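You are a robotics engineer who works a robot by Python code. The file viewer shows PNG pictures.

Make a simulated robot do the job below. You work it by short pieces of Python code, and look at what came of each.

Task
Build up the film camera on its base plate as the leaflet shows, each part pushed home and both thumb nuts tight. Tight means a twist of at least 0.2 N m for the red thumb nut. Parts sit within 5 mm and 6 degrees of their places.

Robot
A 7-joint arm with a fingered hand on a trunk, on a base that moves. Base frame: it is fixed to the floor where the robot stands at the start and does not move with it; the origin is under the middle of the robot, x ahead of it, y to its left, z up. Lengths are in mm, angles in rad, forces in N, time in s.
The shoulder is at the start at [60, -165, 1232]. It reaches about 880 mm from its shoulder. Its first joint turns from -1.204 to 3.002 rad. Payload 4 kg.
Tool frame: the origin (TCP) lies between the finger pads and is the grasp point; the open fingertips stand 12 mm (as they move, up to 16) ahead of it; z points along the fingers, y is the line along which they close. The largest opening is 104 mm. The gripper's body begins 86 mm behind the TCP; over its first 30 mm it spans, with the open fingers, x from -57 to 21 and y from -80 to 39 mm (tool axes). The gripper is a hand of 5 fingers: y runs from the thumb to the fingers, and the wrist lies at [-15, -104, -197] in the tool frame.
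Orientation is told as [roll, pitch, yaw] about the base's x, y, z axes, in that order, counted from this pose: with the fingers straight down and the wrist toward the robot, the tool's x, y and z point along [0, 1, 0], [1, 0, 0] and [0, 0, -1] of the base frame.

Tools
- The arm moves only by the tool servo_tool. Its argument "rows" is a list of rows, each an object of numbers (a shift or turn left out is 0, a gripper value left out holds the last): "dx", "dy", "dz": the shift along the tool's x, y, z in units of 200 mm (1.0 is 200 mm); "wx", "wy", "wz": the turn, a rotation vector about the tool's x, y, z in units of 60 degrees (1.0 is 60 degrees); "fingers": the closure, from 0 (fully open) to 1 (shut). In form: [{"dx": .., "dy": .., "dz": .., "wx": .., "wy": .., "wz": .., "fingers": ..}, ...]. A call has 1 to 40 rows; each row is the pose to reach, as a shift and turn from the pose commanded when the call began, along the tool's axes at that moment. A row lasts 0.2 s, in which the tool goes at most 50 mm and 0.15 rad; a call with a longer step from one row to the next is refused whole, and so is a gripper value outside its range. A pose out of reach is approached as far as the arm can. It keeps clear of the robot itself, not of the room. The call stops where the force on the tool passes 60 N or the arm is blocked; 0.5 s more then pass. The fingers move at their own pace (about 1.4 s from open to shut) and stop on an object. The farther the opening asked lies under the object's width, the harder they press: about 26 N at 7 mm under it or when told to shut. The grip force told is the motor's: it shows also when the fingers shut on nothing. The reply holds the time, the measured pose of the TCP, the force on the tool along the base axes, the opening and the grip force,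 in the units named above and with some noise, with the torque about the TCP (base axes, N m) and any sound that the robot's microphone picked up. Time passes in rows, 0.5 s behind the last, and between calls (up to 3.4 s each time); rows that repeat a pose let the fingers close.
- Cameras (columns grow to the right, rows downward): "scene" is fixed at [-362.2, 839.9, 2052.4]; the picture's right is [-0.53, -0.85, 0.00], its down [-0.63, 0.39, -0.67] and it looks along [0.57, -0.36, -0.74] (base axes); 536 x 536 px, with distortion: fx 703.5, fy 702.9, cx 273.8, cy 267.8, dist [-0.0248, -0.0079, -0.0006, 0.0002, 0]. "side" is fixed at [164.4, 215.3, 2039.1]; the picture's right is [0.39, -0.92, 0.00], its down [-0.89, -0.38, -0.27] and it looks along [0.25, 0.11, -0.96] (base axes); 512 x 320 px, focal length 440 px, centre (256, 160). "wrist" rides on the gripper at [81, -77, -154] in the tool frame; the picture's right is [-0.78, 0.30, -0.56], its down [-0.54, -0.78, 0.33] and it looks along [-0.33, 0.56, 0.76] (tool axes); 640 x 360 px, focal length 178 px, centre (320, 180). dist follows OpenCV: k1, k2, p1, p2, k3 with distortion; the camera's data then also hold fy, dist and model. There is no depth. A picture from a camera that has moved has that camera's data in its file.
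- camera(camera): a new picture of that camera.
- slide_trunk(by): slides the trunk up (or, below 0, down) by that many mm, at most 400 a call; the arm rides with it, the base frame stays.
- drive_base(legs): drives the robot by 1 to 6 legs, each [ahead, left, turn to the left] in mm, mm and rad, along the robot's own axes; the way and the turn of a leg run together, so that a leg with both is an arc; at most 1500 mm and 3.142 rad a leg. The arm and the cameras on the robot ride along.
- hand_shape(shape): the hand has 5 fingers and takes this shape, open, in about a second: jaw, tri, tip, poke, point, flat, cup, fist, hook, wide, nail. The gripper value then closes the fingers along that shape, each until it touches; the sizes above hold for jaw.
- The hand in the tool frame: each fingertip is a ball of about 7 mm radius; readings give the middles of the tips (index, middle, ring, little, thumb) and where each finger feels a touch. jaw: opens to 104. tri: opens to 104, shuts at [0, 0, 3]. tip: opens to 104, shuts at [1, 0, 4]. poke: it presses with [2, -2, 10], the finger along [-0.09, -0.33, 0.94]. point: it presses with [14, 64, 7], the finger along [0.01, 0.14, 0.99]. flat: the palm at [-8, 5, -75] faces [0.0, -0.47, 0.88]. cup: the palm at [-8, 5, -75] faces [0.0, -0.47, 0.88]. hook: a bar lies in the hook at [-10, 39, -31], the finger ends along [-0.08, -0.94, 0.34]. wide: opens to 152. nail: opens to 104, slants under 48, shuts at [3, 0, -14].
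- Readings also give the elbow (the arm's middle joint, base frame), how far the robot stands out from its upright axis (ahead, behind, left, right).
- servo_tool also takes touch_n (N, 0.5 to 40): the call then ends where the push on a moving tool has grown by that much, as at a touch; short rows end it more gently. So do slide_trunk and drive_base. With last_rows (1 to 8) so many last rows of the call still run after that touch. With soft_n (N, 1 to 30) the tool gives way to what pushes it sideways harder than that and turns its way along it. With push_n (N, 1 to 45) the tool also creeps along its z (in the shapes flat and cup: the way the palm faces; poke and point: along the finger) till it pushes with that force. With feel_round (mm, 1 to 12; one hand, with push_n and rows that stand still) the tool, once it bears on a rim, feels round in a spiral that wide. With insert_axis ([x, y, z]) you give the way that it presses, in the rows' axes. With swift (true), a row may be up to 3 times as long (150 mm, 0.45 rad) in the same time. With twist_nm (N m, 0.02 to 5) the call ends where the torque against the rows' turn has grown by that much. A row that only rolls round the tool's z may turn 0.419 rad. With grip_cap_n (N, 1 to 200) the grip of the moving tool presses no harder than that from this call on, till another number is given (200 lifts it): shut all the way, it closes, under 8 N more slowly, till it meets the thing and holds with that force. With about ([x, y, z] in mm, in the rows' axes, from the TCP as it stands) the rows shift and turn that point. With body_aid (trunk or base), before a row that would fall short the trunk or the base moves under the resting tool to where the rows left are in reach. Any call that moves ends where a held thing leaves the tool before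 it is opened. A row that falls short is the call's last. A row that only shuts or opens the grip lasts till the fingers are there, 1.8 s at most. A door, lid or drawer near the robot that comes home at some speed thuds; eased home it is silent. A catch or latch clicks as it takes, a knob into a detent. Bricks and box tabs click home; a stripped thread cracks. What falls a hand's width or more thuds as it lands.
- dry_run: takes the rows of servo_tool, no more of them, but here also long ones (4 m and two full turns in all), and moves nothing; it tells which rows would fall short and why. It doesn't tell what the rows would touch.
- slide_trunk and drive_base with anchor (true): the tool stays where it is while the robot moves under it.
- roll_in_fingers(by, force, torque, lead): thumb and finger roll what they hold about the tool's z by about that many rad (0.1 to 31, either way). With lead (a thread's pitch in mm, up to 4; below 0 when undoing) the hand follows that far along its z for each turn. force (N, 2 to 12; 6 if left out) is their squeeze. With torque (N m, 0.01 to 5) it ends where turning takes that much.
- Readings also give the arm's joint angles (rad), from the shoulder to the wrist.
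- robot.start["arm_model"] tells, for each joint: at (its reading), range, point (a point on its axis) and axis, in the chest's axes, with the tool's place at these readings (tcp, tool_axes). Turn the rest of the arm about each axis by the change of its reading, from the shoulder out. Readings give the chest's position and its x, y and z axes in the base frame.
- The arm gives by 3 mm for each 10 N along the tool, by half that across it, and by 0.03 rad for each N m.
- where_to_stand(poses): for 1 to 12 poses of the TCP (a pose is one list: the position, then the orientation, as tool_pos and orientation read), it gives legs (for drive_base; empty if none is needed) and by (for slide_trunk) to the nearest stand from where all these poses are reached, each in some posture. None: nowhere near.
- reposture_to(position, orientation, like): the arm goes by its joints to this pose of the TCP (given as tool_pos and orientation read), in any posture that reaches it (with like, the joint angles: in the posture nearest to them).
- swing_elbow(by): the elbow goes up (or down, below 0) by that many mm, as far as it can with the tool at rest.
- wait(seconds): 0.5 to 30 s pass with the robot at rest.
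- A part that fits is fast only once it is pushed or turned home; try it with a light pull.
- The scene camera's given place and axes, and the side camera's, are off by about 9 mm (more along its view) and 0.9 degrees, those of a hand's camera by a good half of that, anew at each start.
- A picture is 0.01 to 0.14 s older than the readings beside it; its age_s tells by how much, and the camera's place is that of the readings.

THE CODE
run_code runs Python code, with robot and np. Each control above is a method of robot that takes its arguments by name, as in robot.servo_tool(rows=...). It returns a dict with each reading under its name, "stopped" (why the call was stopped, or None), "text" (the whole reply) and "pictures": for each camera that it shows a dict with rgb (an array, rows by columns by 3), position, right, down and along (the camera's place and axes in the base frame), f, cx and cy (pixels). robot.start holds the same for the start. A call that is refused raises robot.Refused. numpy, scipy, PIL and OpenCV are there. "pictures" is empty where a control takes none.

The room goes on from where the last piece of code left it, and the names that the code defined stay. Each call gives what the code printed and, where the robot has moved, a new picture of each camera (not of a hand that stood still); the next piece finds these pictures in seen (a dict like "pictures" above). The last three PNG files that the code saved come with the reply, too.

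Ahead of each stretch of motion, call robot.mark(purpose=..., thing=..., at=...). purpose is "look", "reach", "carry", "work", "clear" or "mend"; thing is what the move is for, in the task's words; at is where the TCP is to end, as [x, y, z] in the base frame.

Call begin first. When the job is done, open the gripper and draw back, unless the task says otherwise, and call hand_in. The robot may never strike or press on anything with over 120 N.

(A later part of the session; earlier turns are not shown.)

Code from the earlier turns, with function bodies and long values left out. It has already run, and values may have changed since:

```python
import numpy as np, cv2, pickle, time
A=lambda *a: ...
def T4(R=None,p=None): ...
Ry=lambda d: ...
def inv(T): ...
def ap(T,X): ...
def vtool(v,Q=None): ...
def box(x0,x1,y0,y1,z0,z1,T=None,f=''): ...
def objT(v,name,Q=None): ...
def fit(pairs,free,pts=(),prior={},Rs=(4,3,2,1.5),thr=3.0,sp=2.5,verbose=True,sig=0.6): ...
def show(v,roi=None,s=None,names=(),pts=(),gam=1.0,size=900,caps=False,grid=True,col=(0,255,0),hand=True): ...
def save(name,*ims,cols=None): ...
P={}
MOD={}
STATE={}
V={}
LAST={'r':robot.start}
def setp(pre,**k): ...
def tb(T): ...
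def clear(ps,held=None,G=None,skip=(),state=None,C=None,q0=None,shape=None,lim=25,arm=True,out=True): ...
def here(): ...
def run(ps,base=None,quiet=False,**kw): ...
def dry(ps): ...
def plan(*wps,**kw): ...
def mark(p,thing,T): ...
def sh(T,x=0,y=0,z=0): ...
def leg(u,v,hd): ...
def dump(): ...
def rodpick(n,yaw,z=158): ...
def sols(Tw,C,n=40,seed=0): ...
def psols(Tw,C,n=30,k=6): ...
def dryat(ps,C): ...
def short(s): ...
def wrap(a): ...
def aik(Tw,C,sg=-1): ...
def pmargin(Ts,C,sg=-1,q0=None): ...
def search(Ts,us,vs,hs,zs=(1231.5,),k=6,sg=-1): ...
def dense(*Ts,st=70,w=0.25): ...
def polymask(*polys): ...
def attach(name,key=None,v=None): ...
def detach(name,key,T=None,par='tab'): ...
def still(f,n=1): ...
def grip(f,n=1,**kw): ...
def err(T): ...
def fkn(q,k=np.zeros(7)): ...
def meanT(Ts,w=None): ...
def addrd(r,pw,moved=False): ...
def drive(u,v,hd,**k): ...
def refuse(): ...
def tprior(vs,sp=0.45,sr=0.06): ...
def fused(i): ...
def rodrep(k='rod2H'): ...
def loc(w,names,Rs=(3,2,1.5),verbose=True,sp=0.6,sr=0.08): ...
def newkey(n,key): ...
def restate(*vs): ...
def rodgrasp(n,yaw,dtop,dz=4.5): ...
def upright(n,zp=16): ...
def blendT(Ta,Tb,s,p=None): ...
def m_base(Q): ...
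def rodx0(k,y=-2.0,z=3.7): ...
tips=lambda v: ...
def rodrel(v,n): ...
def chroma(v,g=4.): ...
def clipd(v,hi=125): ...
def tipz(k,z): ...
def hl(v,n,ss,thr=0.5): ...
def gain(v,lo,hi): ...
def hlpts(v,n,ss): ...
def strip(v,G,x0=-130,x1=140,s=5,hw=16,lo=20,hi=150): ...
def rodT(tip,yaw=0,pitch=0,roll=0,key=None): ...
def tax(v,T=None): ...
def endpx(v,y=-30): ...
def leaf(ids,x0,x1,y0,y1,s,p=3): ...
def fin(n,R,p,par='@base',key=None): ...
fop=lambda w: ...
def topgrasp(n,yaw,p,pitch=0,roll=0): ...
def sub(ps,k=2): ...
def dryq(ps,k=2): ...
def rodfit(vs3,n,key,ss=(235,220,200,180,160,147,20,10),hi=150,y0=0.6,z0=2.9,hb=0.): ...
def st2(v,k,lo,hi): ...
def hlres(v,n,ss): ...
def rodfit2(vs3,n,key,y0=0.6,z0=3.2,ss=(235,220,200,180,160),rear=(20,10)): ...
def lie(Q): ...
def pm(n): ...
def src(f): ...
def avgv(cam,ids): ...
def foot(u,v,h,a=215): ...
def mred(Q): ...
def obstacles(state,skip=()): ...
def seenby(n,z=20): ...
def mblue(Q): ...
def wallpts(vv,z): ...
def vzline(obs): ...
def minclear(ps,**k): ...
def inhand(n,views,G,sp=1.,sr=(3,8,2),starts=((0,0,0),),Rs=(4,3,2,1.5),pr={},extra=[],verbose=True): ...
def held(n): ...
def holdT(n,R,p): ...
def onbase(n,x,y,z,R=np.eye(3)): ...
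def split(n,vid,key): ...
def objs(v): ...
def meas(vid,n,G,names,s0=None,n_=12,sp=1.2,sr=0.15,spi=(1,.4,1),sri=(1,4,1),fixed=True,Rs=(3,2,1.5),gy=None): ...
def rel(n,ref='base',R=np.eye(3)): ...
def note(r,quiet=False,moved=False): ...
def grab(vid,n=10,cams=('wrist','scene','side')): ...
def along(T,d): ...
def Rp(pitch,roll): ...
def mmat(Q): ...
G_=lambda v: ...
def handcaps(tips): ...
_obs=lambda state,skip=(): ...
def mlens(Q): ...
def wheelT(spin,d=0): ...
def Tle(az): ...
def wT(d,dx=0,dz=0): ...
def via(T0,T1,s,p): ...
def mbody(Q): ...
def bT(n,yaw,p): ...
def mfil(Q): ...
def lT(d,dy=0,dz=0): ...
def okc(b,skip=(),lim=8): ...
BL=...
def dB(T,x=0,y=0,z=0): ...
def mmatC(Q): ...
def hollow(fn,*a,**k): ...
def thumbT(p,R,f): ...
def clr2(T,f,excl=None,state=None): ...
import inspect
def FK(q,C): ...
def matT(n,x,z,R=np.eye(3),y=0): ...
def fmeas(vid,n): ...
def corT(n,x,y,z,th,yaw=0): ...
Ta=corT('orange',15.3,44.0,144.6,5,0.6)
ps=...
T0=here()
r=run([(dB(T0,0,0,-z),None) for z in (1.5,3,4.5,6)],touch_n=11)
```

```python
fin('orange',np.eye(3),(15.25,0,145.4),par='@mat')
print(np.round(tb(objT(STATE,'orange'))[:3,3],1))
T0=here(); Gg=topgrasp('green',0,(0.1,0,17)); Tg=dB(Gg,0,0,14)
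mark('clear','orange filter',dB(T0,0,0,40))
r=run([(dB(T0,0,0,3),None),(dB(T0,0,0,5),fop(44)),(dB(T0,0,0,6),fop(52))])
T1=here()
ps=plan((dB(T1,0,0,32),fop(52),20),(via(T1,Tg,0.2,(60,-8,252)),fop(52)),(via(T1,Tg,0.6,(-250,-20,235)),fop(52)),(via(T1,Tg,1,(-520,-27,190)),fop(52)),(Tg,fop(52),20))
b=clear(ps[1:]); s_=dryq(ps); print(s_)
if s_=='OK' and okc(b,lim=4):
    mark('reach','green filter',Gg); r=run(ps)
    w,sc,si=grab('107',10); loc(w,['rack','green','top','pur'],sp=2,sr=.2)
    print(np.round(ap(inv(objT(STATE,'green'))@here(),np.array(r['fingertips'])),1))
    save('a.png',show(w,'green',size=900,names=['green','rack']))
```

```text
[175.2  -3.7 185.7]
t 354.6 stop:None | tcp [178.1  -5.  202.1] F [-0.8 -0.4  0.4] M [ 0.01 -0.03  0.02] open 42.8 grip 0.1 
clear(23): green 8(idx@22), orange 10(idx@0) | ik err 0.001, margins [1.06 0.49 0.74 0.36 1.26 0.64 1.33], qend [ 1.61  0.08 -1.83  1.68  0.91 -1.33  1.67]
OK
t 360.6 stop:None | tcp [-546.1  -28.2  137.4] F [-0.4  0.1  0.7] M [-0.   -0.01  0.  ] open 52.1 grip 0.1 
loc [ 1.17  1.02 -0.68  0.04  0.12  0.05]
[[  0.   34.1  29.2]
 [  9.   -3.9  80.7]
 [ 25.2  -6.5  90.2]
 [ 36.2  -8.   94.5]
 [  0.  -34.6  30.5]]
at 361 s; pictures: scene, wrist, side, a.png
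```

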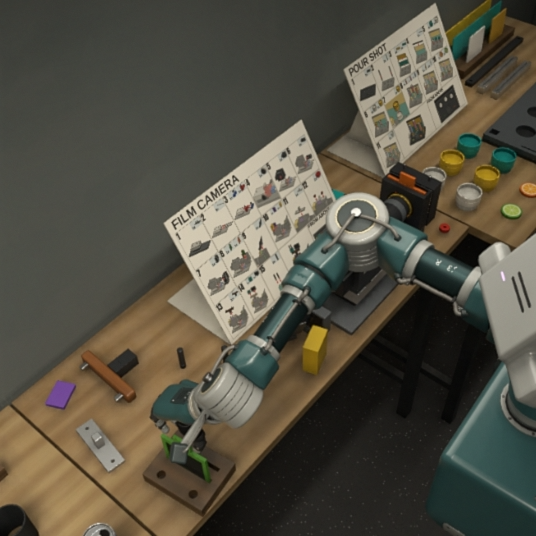

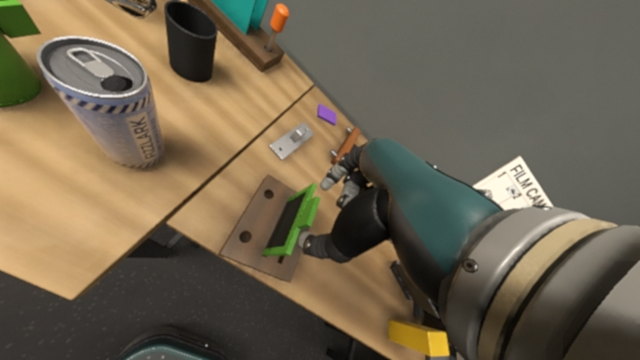

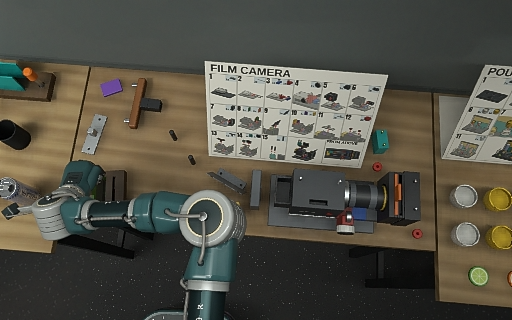

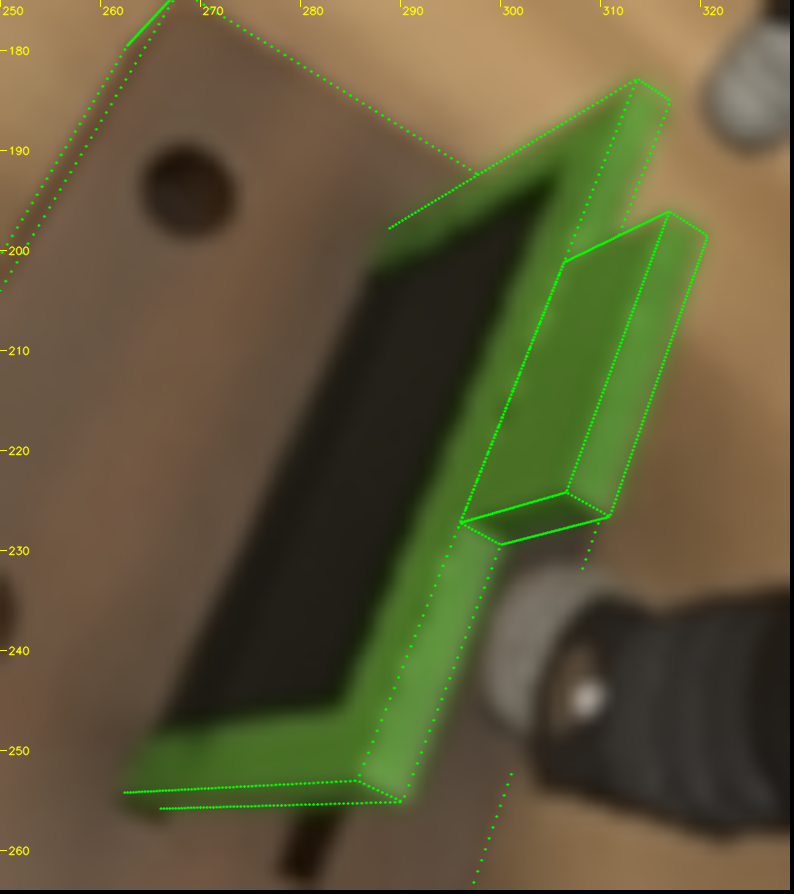

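```python
Gg=topgrasp('green',0,(1.1,0,17.5))
T0=here(); ps=[(blendT(T0,Gg,s),fop(48)) for s in (0.35,0.7,0.92,1)]
r=run(ps,touch_n=3)
assert r['stopped'] is None
r=grip(1,4,grip_cap_n=21); assert 28<r['opening']<35
w,sc,si=grab('108',8); loc(w,['rack','green'],sp=1,sr=.1); attach('green'); restate(w); print(np.round(held('green'),2))
T0=here(); Ta=corT('green',26.6,44,182,5)
mark('carry','green filter',matT('green',26.25,145.4))
r=run([(dB(T0,0,0,z),None) for z in (2,6,11,16,21,26)],touch_n=4)
assert r['stopped'] is None
T1=here()
ps=plan((dB(T1,0,0,45),None),(via(T1,Ta,0.3,(-400,-22,280)),None),(via(T1,Ta,0.6,(-150,-10,345)),None),(via(T1,Ta,1,(140,3,348)),None),(Ta,None,15))
b=clear(ps,held='green'); s_=dryq(ps); print(s_)
if s_=='OK' and okc(b,lim=6):
    r=run(ps+[ps[-1]])
    w,sc,si=meas('109','green',held('green').copy(),BL+['mat','orange'],spi=(1,.5,.7),sri=(1,3,2),Rs=(3,2,1.5,1.2)); D=rel('green','mat'); print('bottom',ap(D,A(0,-46,-P['f.h'])),ap(D,A(0,46,-P['f.h'])))
    save('a.png',show(gain(w,5,200),(235,160,335,275),s=8,names=['green','mat','orange']))
    save('b.png',show(gain(sc,0,120),'green',size=800,names=['green','mat','orange']),show(gain(si,0,120),'green',size=800,names=['green','mat','orange']))
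```

```text
t 361.8 stop:None | tcp [-546.4  -26.4  121.6] F [-0.7 -0.4  0.9] M [-0.03 -0.01  0.02] open 48.6 grip 0.1 
t 363.9 stop:None | tcp [-547.1  -26.6  122.2] F [-0.2 -1.   0.1] M [ 0.    0.01 -0.09] open 30.4 grip 21.3 {'mean force': [-0.06, -0.11, 0.24], 'touch': [[3.9, 18.1, 4.1], None, None, None, [0.9, -18.8, 2.5]]}
loc [-0.44  0.4  -0.14 -0.03  0.07  0.14]
[[-1.    0.01  0.    2.03]
 [ 0.01  1.    0.01 -0.63]
 [-0.    0.01 -1.   16.58]
 [ 0.    0.    0.    1.  ]]
t 365.6 stop:None | tcp [-546.   -27.   148.1] F [-0.1  0.1 -1.1] M [ 0.   -0.02 -0.01] open 30.3 grip 21.2 {'touch': [[3.4, 17.4, 4.2], None, None, None, [2.1, -17.8, 2.9]]}
clear(24): orange* 16(HELD@22), rack* 18(HELD@0) | ik err 0.002, margins [1.02 0.52 0.78 0.46 1.26 0.58 1.36], qend [ 1.93  1.36 -1.58  1.11  1.6  -1.35 -0.21]
OK
t 371.4 stop:None | tcp [187.6   9.1 339.2] F [-0.4 -1.  -0.8] M [-0.   -0.01  0.02] open 30.2 grip 20.8 {'touch': [[2.7, 18.8, 3.8], None, None, None, [3.3, -18.1, 3.1]]}
loc [-0.32  1.09  1.3   0.05  0.05 -0.14] inhand [1.17 0.24 0.14 0.63 0.74 1.  ]
green in mat [ 24.45  12.01 280.95] [-5.41  0.92 -0.39]
bottom [ 22.58 -42.99 188.05] [ 23.13  48.59 179.36]
at 371 s; pictures: scene, wrist, side, a.png, b.png
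```

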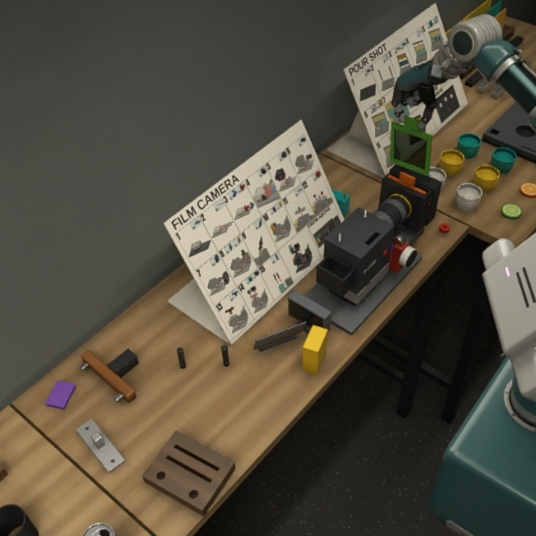

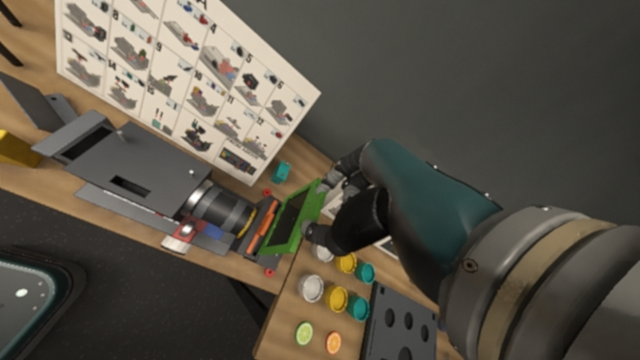

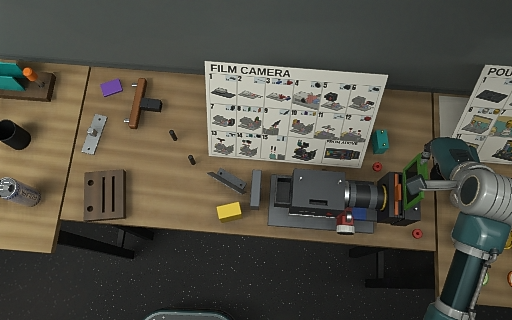

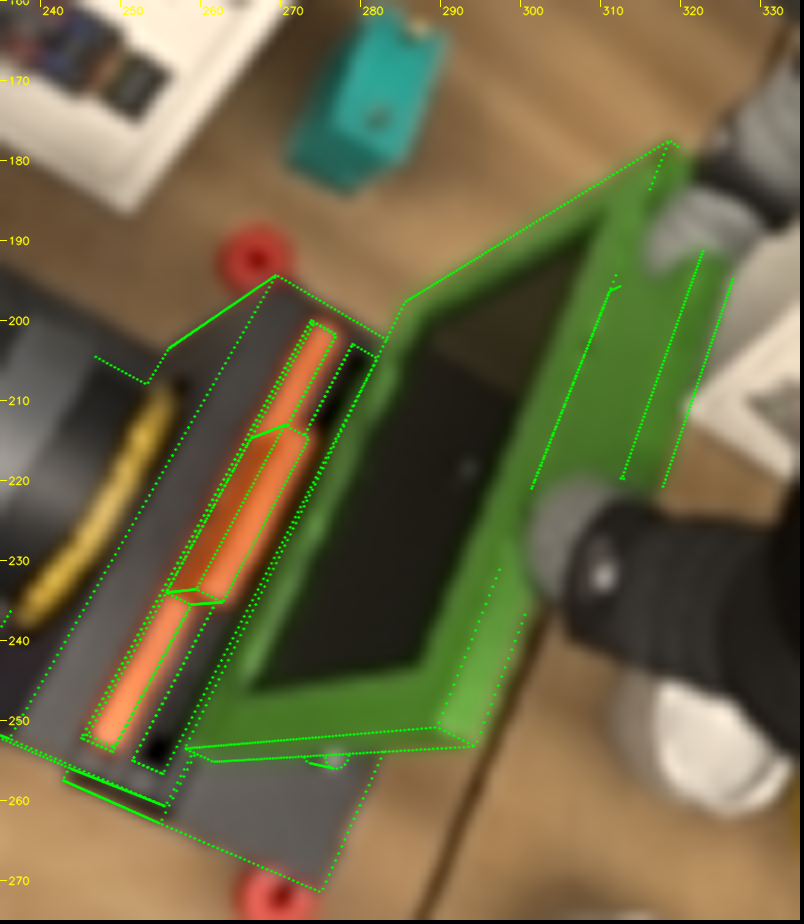

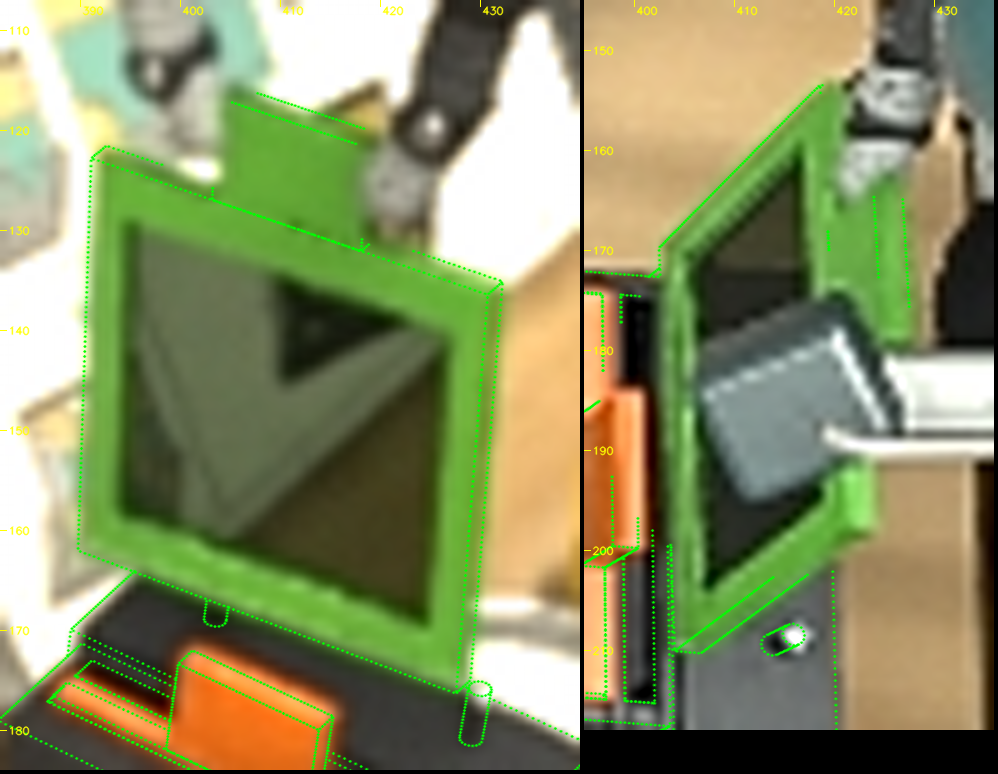

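```python
T0=here(); Tm=corT('green',25.6,44,174,5,-0.8); Ta=corT('green',25.3,44,146.3,5,-0.8)
ps=[(blendT(T0,Tm,0.5),None),(Tm,None)]+[(blendT(Tm,Ta,s),None) for s in (0.18,0.36,0.54,0.72,0.88,0.97,1)]
r=run(ps,touch_n=2.5)
def fmeas(vid,n,names=['mat','orange']):
    w,sc,si=meas(vid,n,held(n).copy(),BL+names,spi=(.6,.3,.4),sri=(.5,1.2,1.2),Rs=(2,1.5,1.2),n_=16); D=rel(n,'mat'); print('bottom',ap(D,A(0,-46,-P['f.h'])),ap(D,A(0,46,-P['f.h'])))
    save('a.png',show(gain(w,5,200),(245,170,335,275),s=8,names=[n]+names))
    save('b.png',show(gain(sc,0,120),n,size=700,names=[n]+names),show(gain(si,0,120),n,size=700,names=[n]+names))
    return w,sc,si
w,sc,si=fmeas('110','green')
```

```text
t 373.5 stop:None | tcp [188.2   1.6 303. ] F [-0.1 -0.8 -1.2] M [-0.01  0.03 -0.04] open 30.2 grip 20.9 {'touch': [[2.8, 16.9, 4.0], None, None, None, [2.4, -18.2, 3.2]]}
loc [ 0.38  1.84  0.12 -0.05  0.03 -0.18] inhand [-0.01 -0.12  0.03 -0.15 -0.18 -0.1 ]
green in mat [ 24.37   4.33 247.12] [-5.15 -0.28 -0.79]
bottom [ 24.15 -50.25 153.95] [ 25.43  41.37 145.7 ]
at 374 s; pictures: scene, wrist, side, a.png, b.png
```

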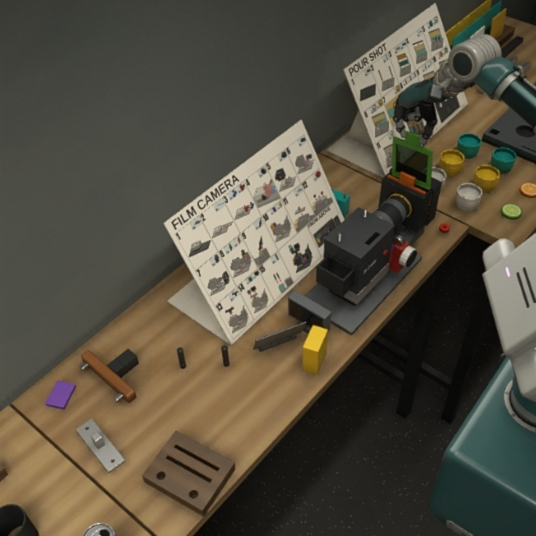

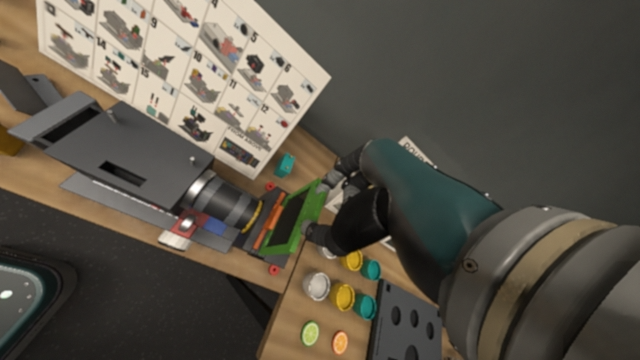

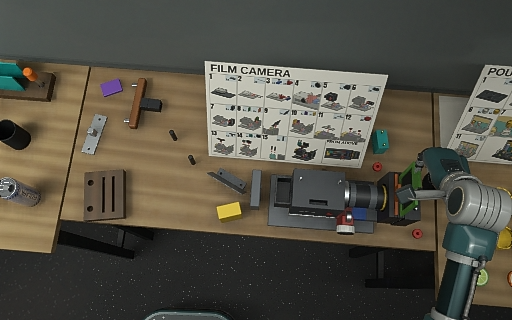

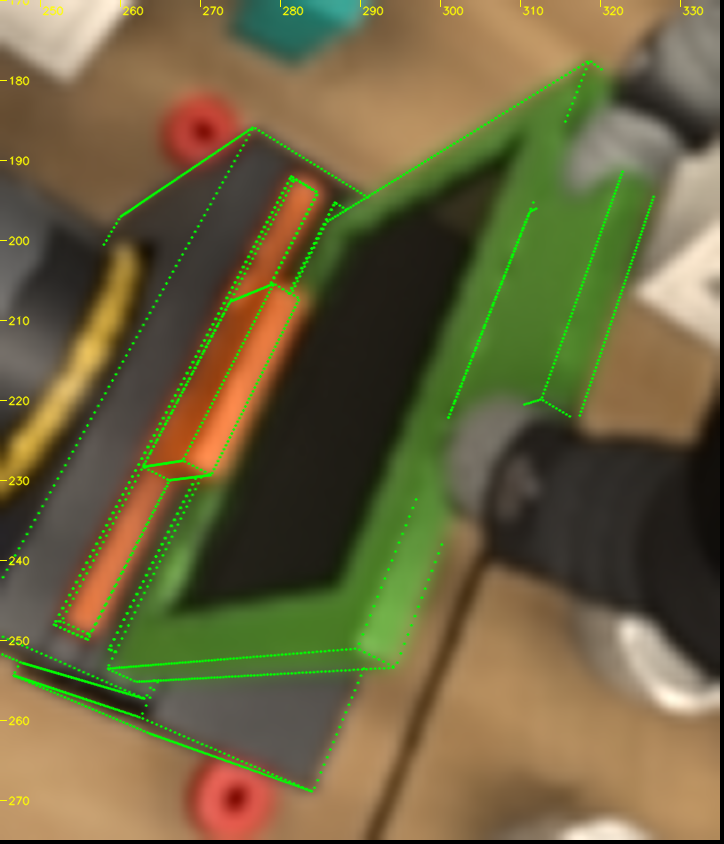

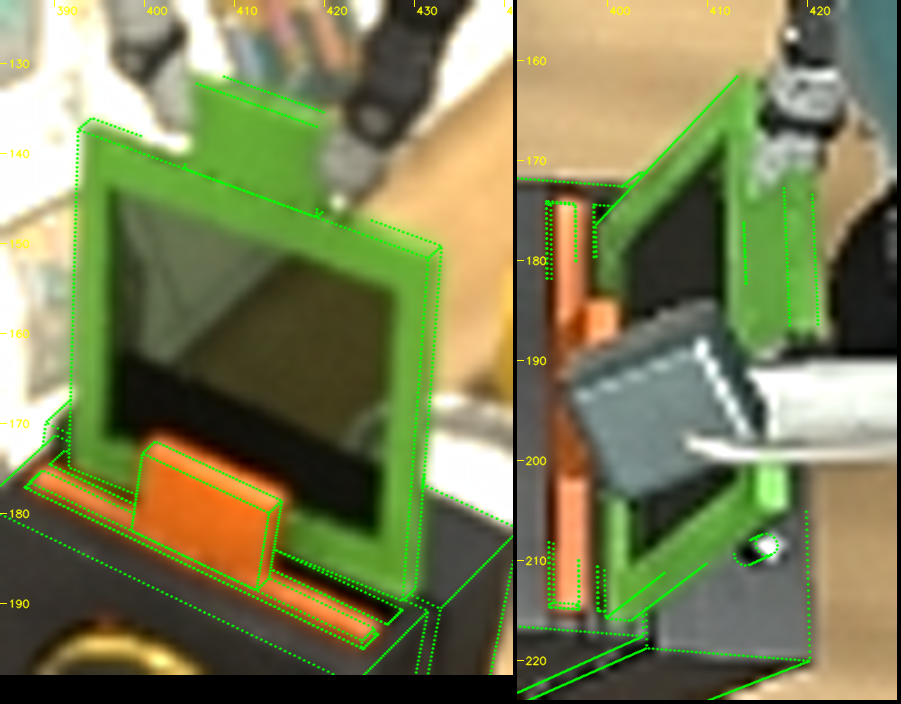

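```python
xg=26.35
T0=here(); Ta=corT('green',xg,44.0,145,5,0)
ps=[(blendT(T0,Ta,0.6),None),(Ta,None)]+[(corT('green',xg,44.0+dy,z,5,0),None) for z,dy in ((144,0),(142.6,0),(141,0.3),(139.5,0.6),(138,1))]
r=run(ps,touch_n=2); err(ps[-1][0])
w,sc,si=fmeas('111','green')
```

```text
t 375.2 stop:None | tcp [190.3   6.1 297.3] F [-0.4 -0.5 -0.1] M [-0.   -0.04 -0.01] open 30.2 grip 20.6 {'touch': [[2.7, 18.1, 3.6], None, None, None, [3.0, -17.4, 3.4]]}
err tool axes [-0.73  0.72 -0.99] [-0.12  0.08  0.08]
loc [ 0.92  0.81  1.29 -0.05 -0.19 -0.17] inhand [ 0.01 -0.07  0.17  0.1   0.06  0.03]
green in mat [ 26.55   6.75 239.05] [-4.98 -0.09 -0.11]
bottom [ 26.6  -47.56 145.73] [ 26.79  44.09 137.73]
at 375 s; pictures: scene, wrist, side, a.png, b.png
```

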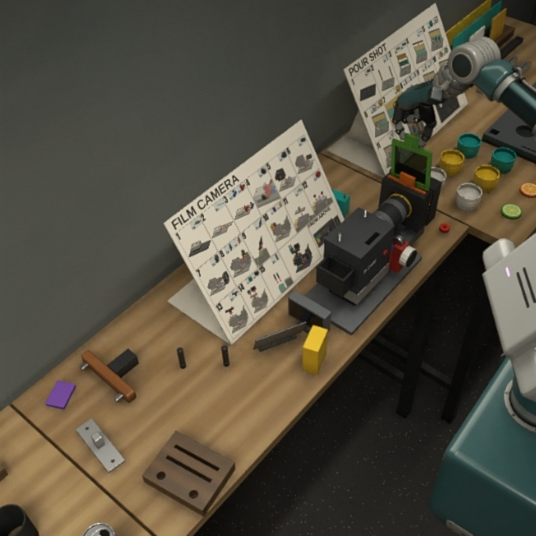

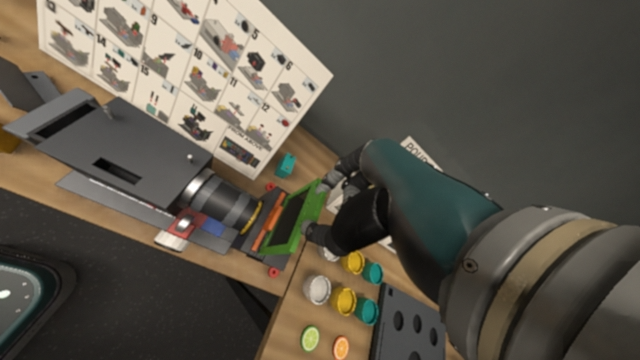

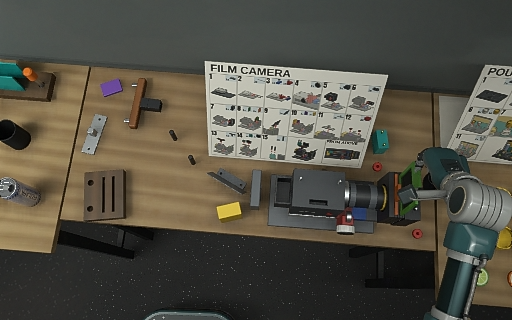

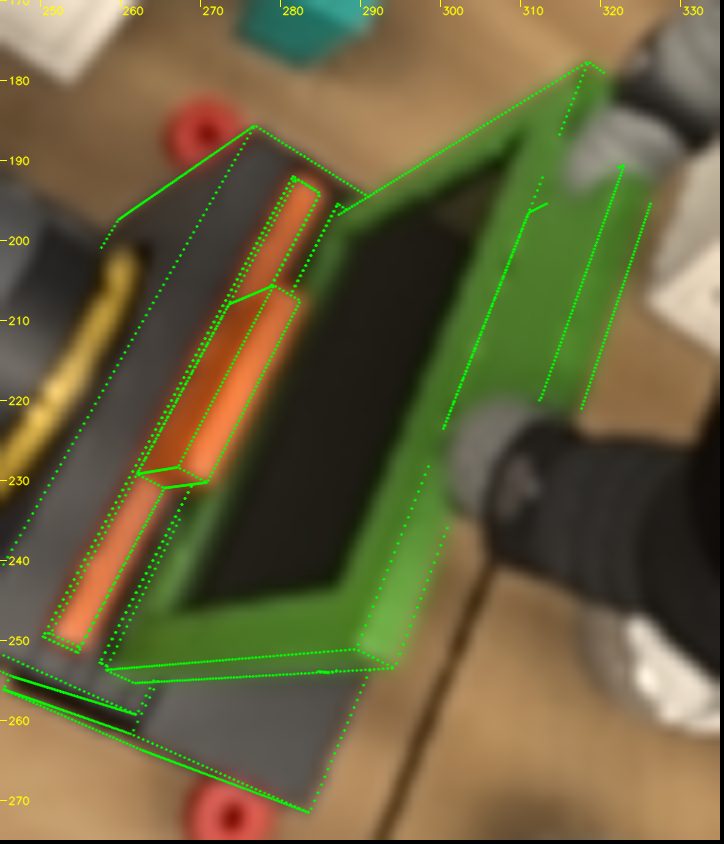

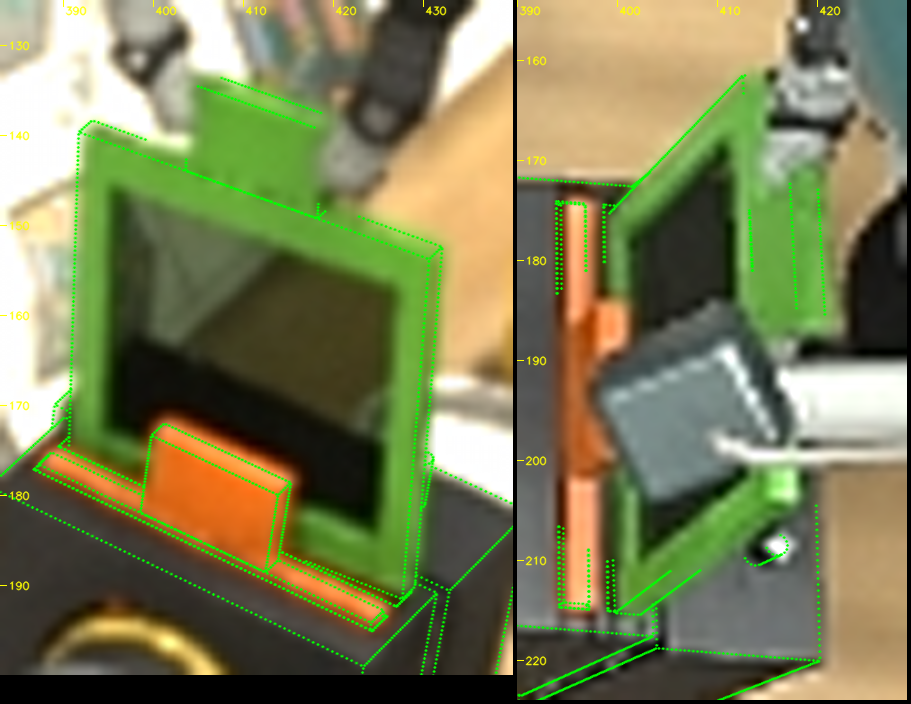

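```python
xg=26.5
ps=[(corT('green',xg,y,z,th),None) for y,z,th in ((46.1,137.9,4.4),(46.6,137.6,3.2),(46.7,137.2,2.0),(46.7,136.5,0.9),(46.7,135,0.1),(46.7,131,0),(46.7,126,0),(46.7,121,0))]
r=run(ps,touch_n=3); err(ps[-1][0])
if r['stopped'] is None:
    ps=[(matT('green',xg,z,y=0.2),None) for z in list(np.arange(213,150,-5))+[149,146.5,144.5,142.5,140.5,138.5,136.5]]
    mark('work','green filter',ps[-5][0]); r=run(ps,touch_n=10); rel('green','mat')
w,sc,si=grab('112',10); loc(w,BL+['mat','orange']); rel('green','mat')
save('a.png',show(gain(w,5,200),(245,170,335,275),s=8,names=[]))
save('b.png',show(gain(sc,0,120),'green',size=700,names=[]),show(gain(si,0,120),'green',size=700,names=[]))
```

```text
t 377.3 stop:None | tcp [187.8  -2.2 274.7] F [-0.  -0.1  0.1] M [-0.02 -0.   -0.01] open 30.2 grip 21.0 {'touch': [[2.8, 17.5, 4.0], None, None, None, [2.4, -17.8, 3.6]]}
err tool axes [1.94 0.94 1.21] [ 0.09 -0.16 -0.07]
t 382.1 stop:stopped in row 20: the force on the tool changed by as much as was asked; the commanded pose now lies on the row's line, as far along as the tool got | tcp [190.1  -2.  201.2] F [-0.4  0.3  2.1] M [-0.03  0.02  0.12] open 30.2 grip 21.3 {'touch': [[-0.3, 16.7, 2.9], None, None, None, [2.2, -18.9, 3.0]], 'stopped in row 20': "the force on the tool changed by as much as was asked; the commanded pose now lies on the row's line, as far along as the tool got"}
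green in mat [ 26.84   1.24 143.97] [0.07 0.3  0.16]
loc [ 0.87  0.87 -0.23 -0.    0.   -0.22]
green in mat [ 26.76   1.31 145.41] [0.03 0.48 0.22]
at 382 s; pictures: scene, wrist, side, a.png, b.png
```

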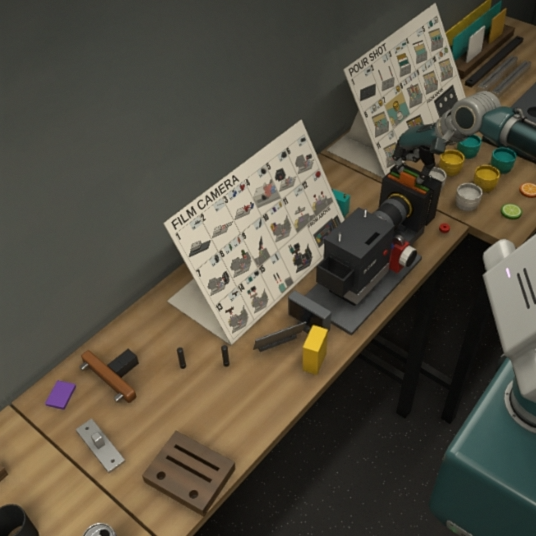

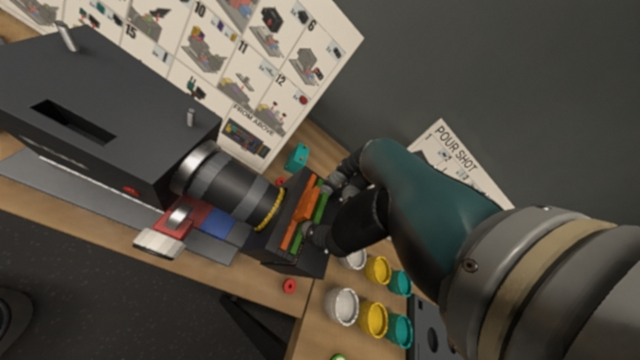

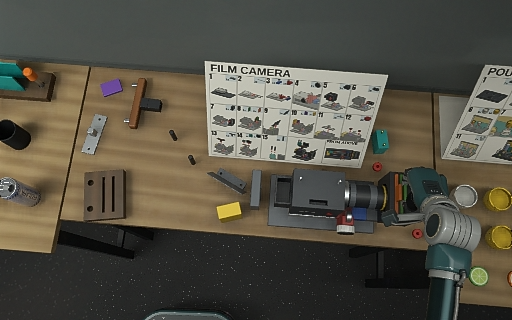

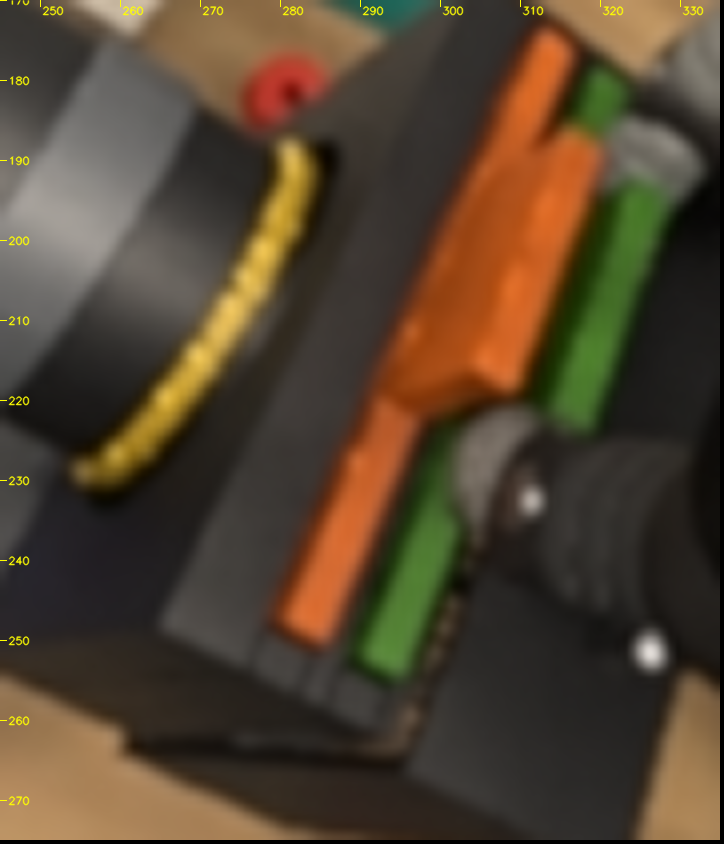

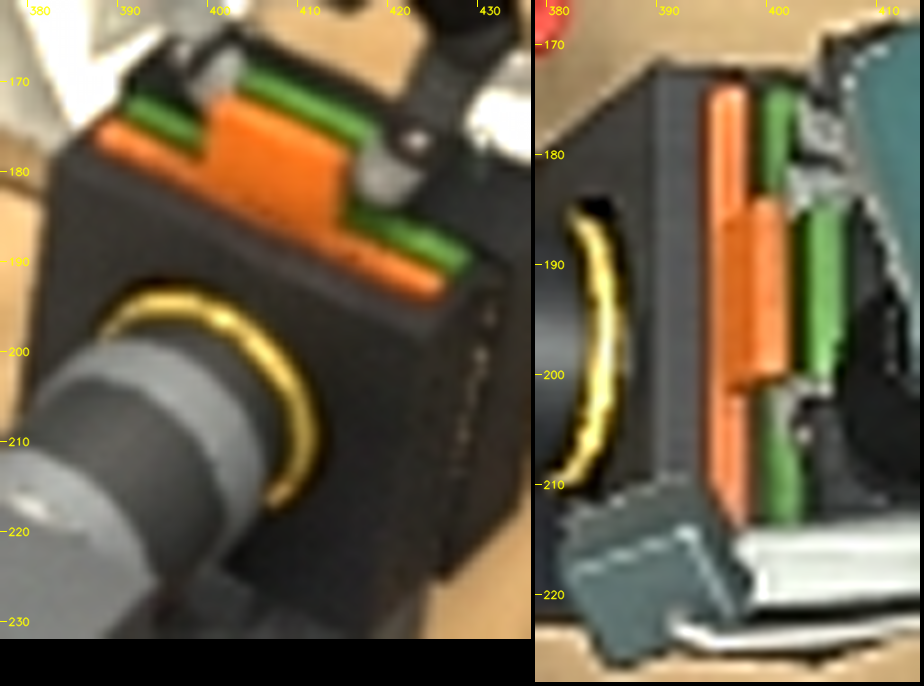

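```python
fin('green',np.eye(3),(26.25,0,145.4),par='@mat'); restate(w,sc,si)
t=tprior([w],1.5,0.2); pr=dict(t); x0=P['matF.x']; pr.update({'matF.x':(x0,2)})
fit([(w,BL+['mat','orange','green']),(sc,['mat','orange','green']),(si,['mat','orange','green'])],list(pr),prior=pr,Rs=(3,2,1.5),sp=1.8,verbose=False)
print(x0,A(*[P[k] for k in pr])); LAST['T']=vtool(w)
pm('flag'); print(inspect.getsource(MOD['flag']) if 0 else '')
print({k:round(v,1) for k,v in P.items() if k.startswith('fl')})
sb=seenby('flag'); print(sb)
best=[k for k,n in sorted(sb,key=lambda a:-a[1])[:8]]
save('a.png',*[show(gain(V[k],0,190),'flag',size=480,names=[]) for k in best],cols=4)
save('b.png',*[show(gain(V[k],0,190),'flag',size=480,names=['flag']) for k in best],cols=4)
print(best)
```

```text
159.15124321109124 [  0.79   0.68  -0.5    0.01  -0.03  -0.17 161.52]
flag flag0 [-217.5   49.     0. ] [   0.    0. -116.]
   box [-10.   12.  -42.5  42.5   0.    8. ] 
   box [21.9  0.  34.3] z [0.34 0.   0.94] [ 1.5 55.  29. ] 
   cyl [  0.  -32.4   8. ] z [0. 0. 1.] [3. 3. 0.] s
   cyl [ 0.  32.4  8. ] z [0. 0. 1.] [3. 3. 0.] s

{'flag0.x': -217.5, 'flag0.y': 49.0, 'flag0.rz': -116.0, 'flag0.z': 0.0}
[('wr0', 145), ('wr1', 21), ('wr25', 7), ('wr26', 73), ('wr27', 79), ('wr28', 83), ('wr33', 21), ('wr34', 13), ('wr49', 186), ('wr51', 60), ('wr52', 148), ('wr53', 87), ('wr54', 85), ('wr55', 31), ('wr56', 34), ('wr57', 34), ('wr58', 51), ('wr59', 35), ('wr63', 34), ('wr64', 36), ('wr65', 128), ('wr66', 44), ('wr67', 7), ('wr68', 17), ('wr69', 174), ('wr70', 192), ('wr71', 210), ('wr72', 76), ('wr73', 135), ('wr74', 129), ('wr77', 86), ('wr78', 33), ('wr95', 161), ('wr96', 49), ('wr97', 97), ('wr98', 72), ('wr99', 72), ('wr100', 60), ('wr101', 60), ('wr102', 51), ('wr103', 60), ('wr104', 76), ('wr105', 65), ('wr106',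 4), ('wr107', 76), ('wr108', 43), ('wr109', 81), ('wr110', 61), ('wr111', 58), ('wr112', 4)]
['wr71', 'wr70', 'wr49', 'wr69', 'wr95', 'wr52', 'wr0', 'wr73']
at 382 s; pictures: a.png, b.png
```

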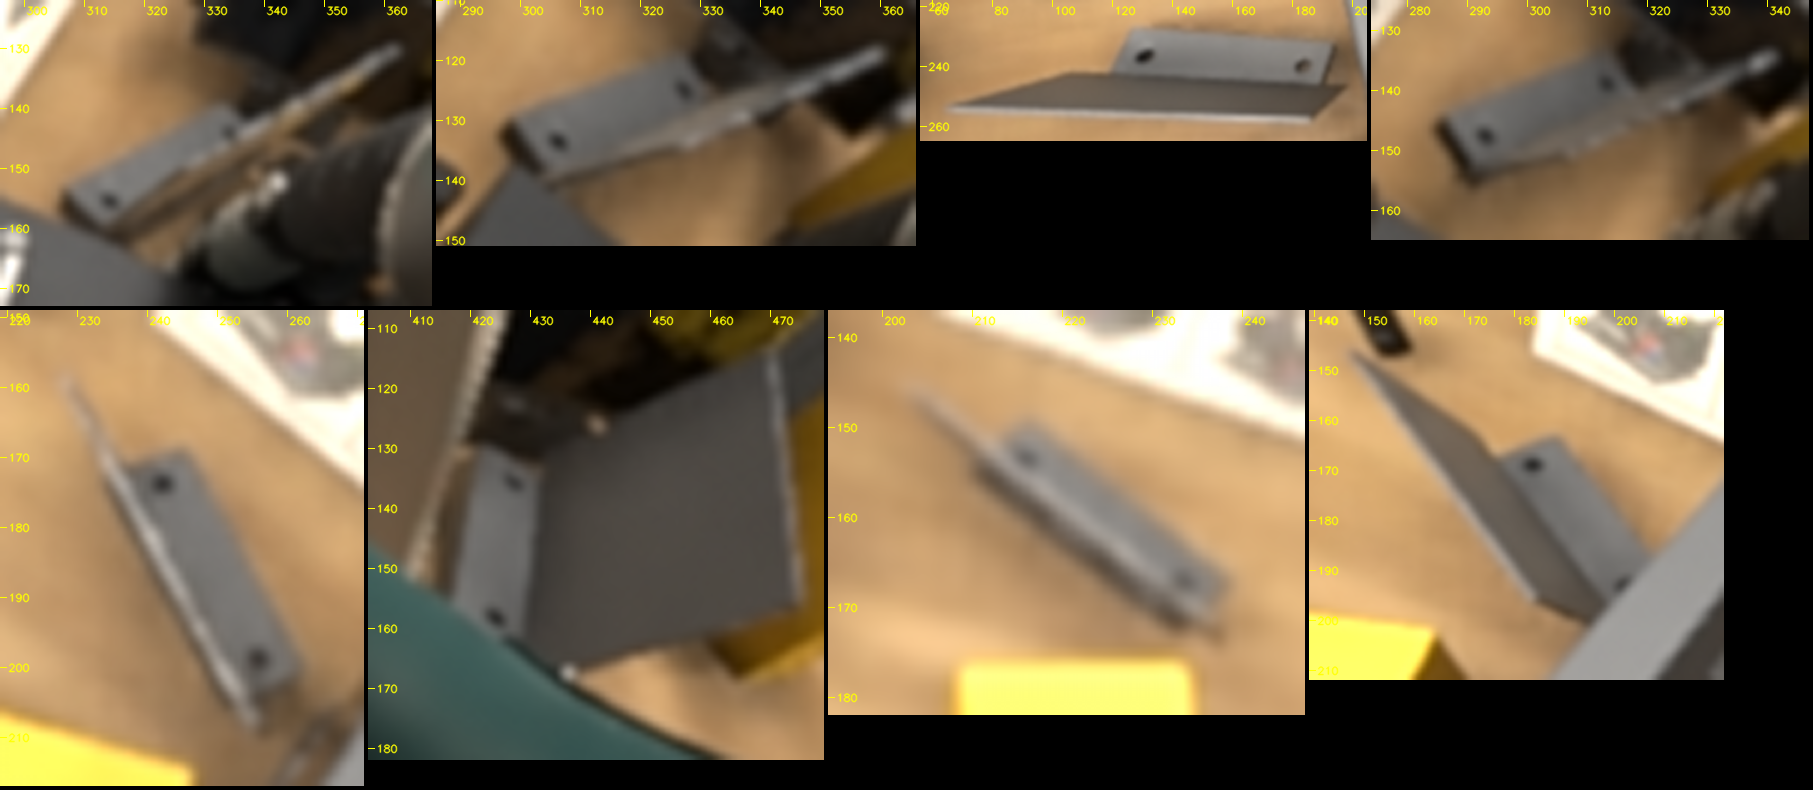

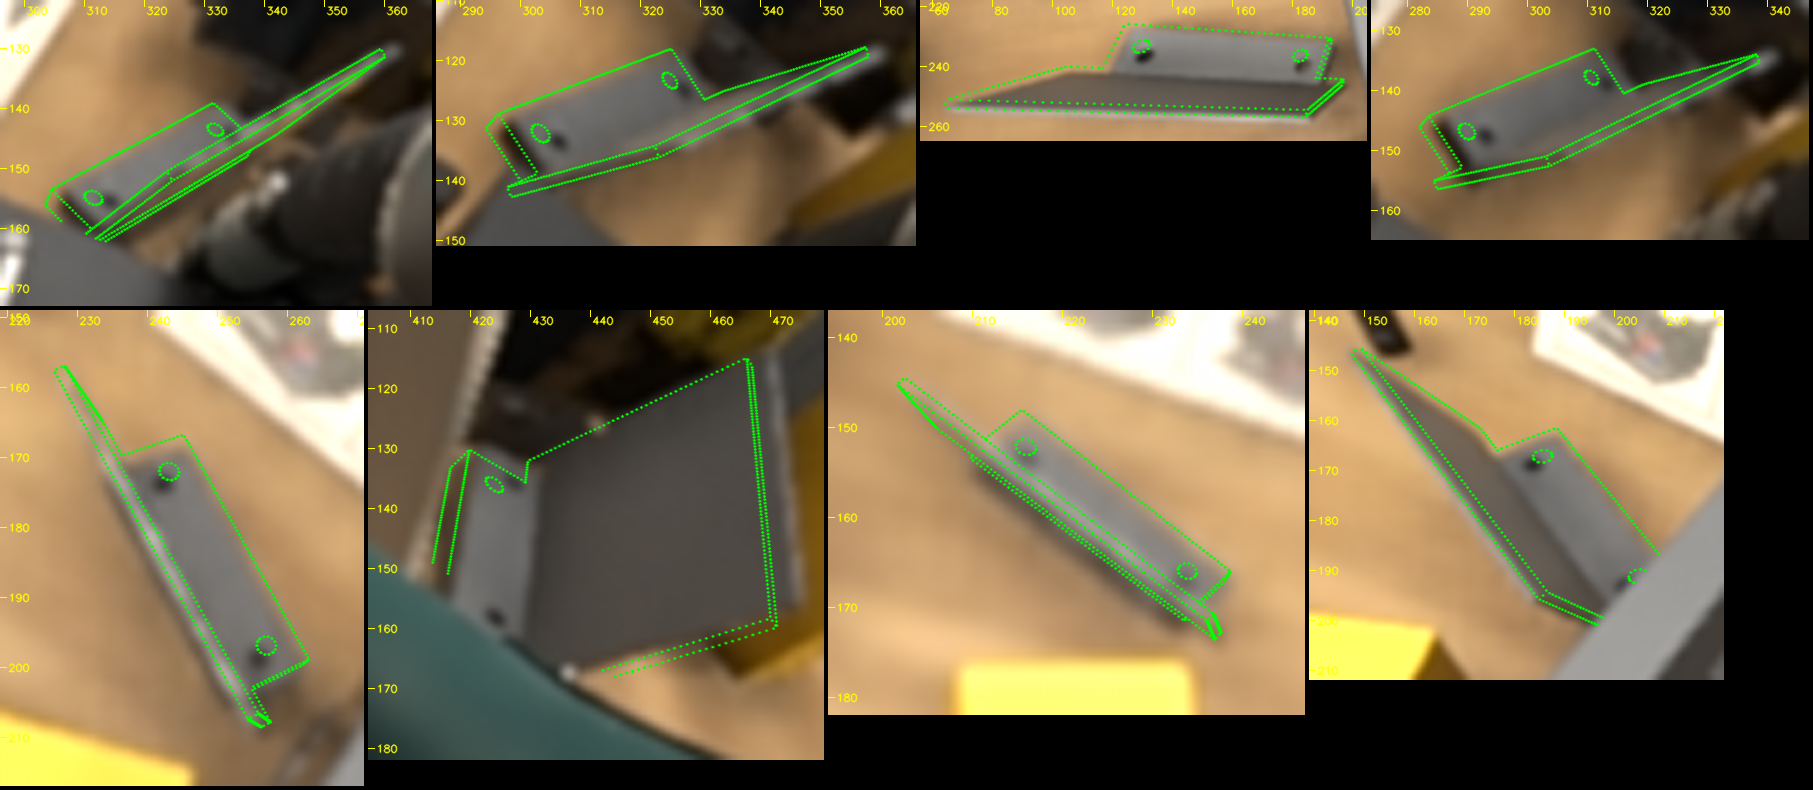

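```python
pr=dict(tprior([w],1.5,0.2)); pr.update({'matF.x':(160,2),'matF.ry':(0,1),'matF.z':(40.3,.5)})
fit([(w,BL+['mat','orange','green']),(sc,['mat','orange','green']),(si,['mat','orange','green'])],list(pr),prior=pr,Rs=(3,2,1.5),sp=1.8,verbose=False)
print(A(*[P[k] for k in pr])); LAST['T']=vtool(w)
setp('fl',x0=-10,x1=12,w=85,h=8,a=20,xb=12,zb=7,L=58,W=110,t=3,p=32.4,r=3)
def mflag(Q):
    F=T4(Ry(Q['fl.a']),(Q['fl.xb'],0,Q['fl.zb']))
    return [box(Q['fl.x0'],Q['fl.x1'],-Q['fl.w']/2,Q['fl.w']/2,0,Q['fl.h']),box(-Q['fl.t']/2,Q['fl.t']/2,-Q['fl.W']/2,Q['fl.W']/2,0,Q['fl.L'],F)]+[(m[0],T4(np.eye(3),(0,s*Q['fl.p'],Q['fl.h'])),A(Q['fl.r'],Q['fl.r'],0),m[3]) for s in (-1,1) for m in [HOLE]]
HOLE=MOD['flag'](P)[2]; MOD['flag']=mflag
setp('flag0',x=-218.5,y=43.5,rz=-116)
vs=[V[k] for k in ['wr71','wr70','wr49','wr69','wr95','wr52','wr0','wr73','wr74','wr65','wr97']]
for v in vs[:0]: pass
free=['flag0.x','flag0.y','flag0.rz']
fit([(v,['flag']) for v in vs],free,Rs=(4,3,2),sp=2,verbose=False); print([round(P[k],1) for k in free])
sh_=['fl.'+k for k in 'x0 x1 w h a xb zb L W t p r'.split()]
pr={k:(P[k],3) for k in sh_}; pr['fl.t']=(3,.7); pr['fl.r']=(3,.3); pr['fl.p']=(32.4,.3)
fit([(v,['flag']) for v in vs],free+sh_,prior=pr,Rs=(3,2,1.5),sp=1.8,verbose=False); print({k:(round(P[k],1),round(fit.sd[k],2)) for k in free+sh_})
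save('b.png',*[show(gain(v,0,190),'flag',size=480,names=['flag']) for v in vs[:8]],cols=4)
```

```text
[  0.73   0.73  -0.45   0.     0.01  -0.2  158.74   1.15  40.58]
[-215.7, 45.8, -116.3]
{'flag0.x': (-215.7, np.float64(0.38)), 'flag0.y': (43.6, np.float64(0.68)), 'flag0.rz': (-116.3, np.float64(0.08)), 'fl.x0': (-12.1, np.float64(0.77)), 'fl.x1': (13.7, np.float64(0.82)), 'fl.w': (86.1, np.float64(0.49)), 'fl.h': (9.2, np.float64(0.21)), 'fl.a': (19.7, np.float64(0.18)), 'fl.xb': (9.7, np.float64(0.77)), 'fl.zb': (10.0, np.float64(0.24)), 'fl.L': (58.3, np.float64(0.26)), 'fl.W': (110.7, np.float64(0.44)), 'fl.t': (0.9, np.float64(0.19)), 'fl.p': (32.4, np.float64(0.29)), 'fl.r': (3.0, np.float64(0.27))}
at 382 s; pictures: b.png
```

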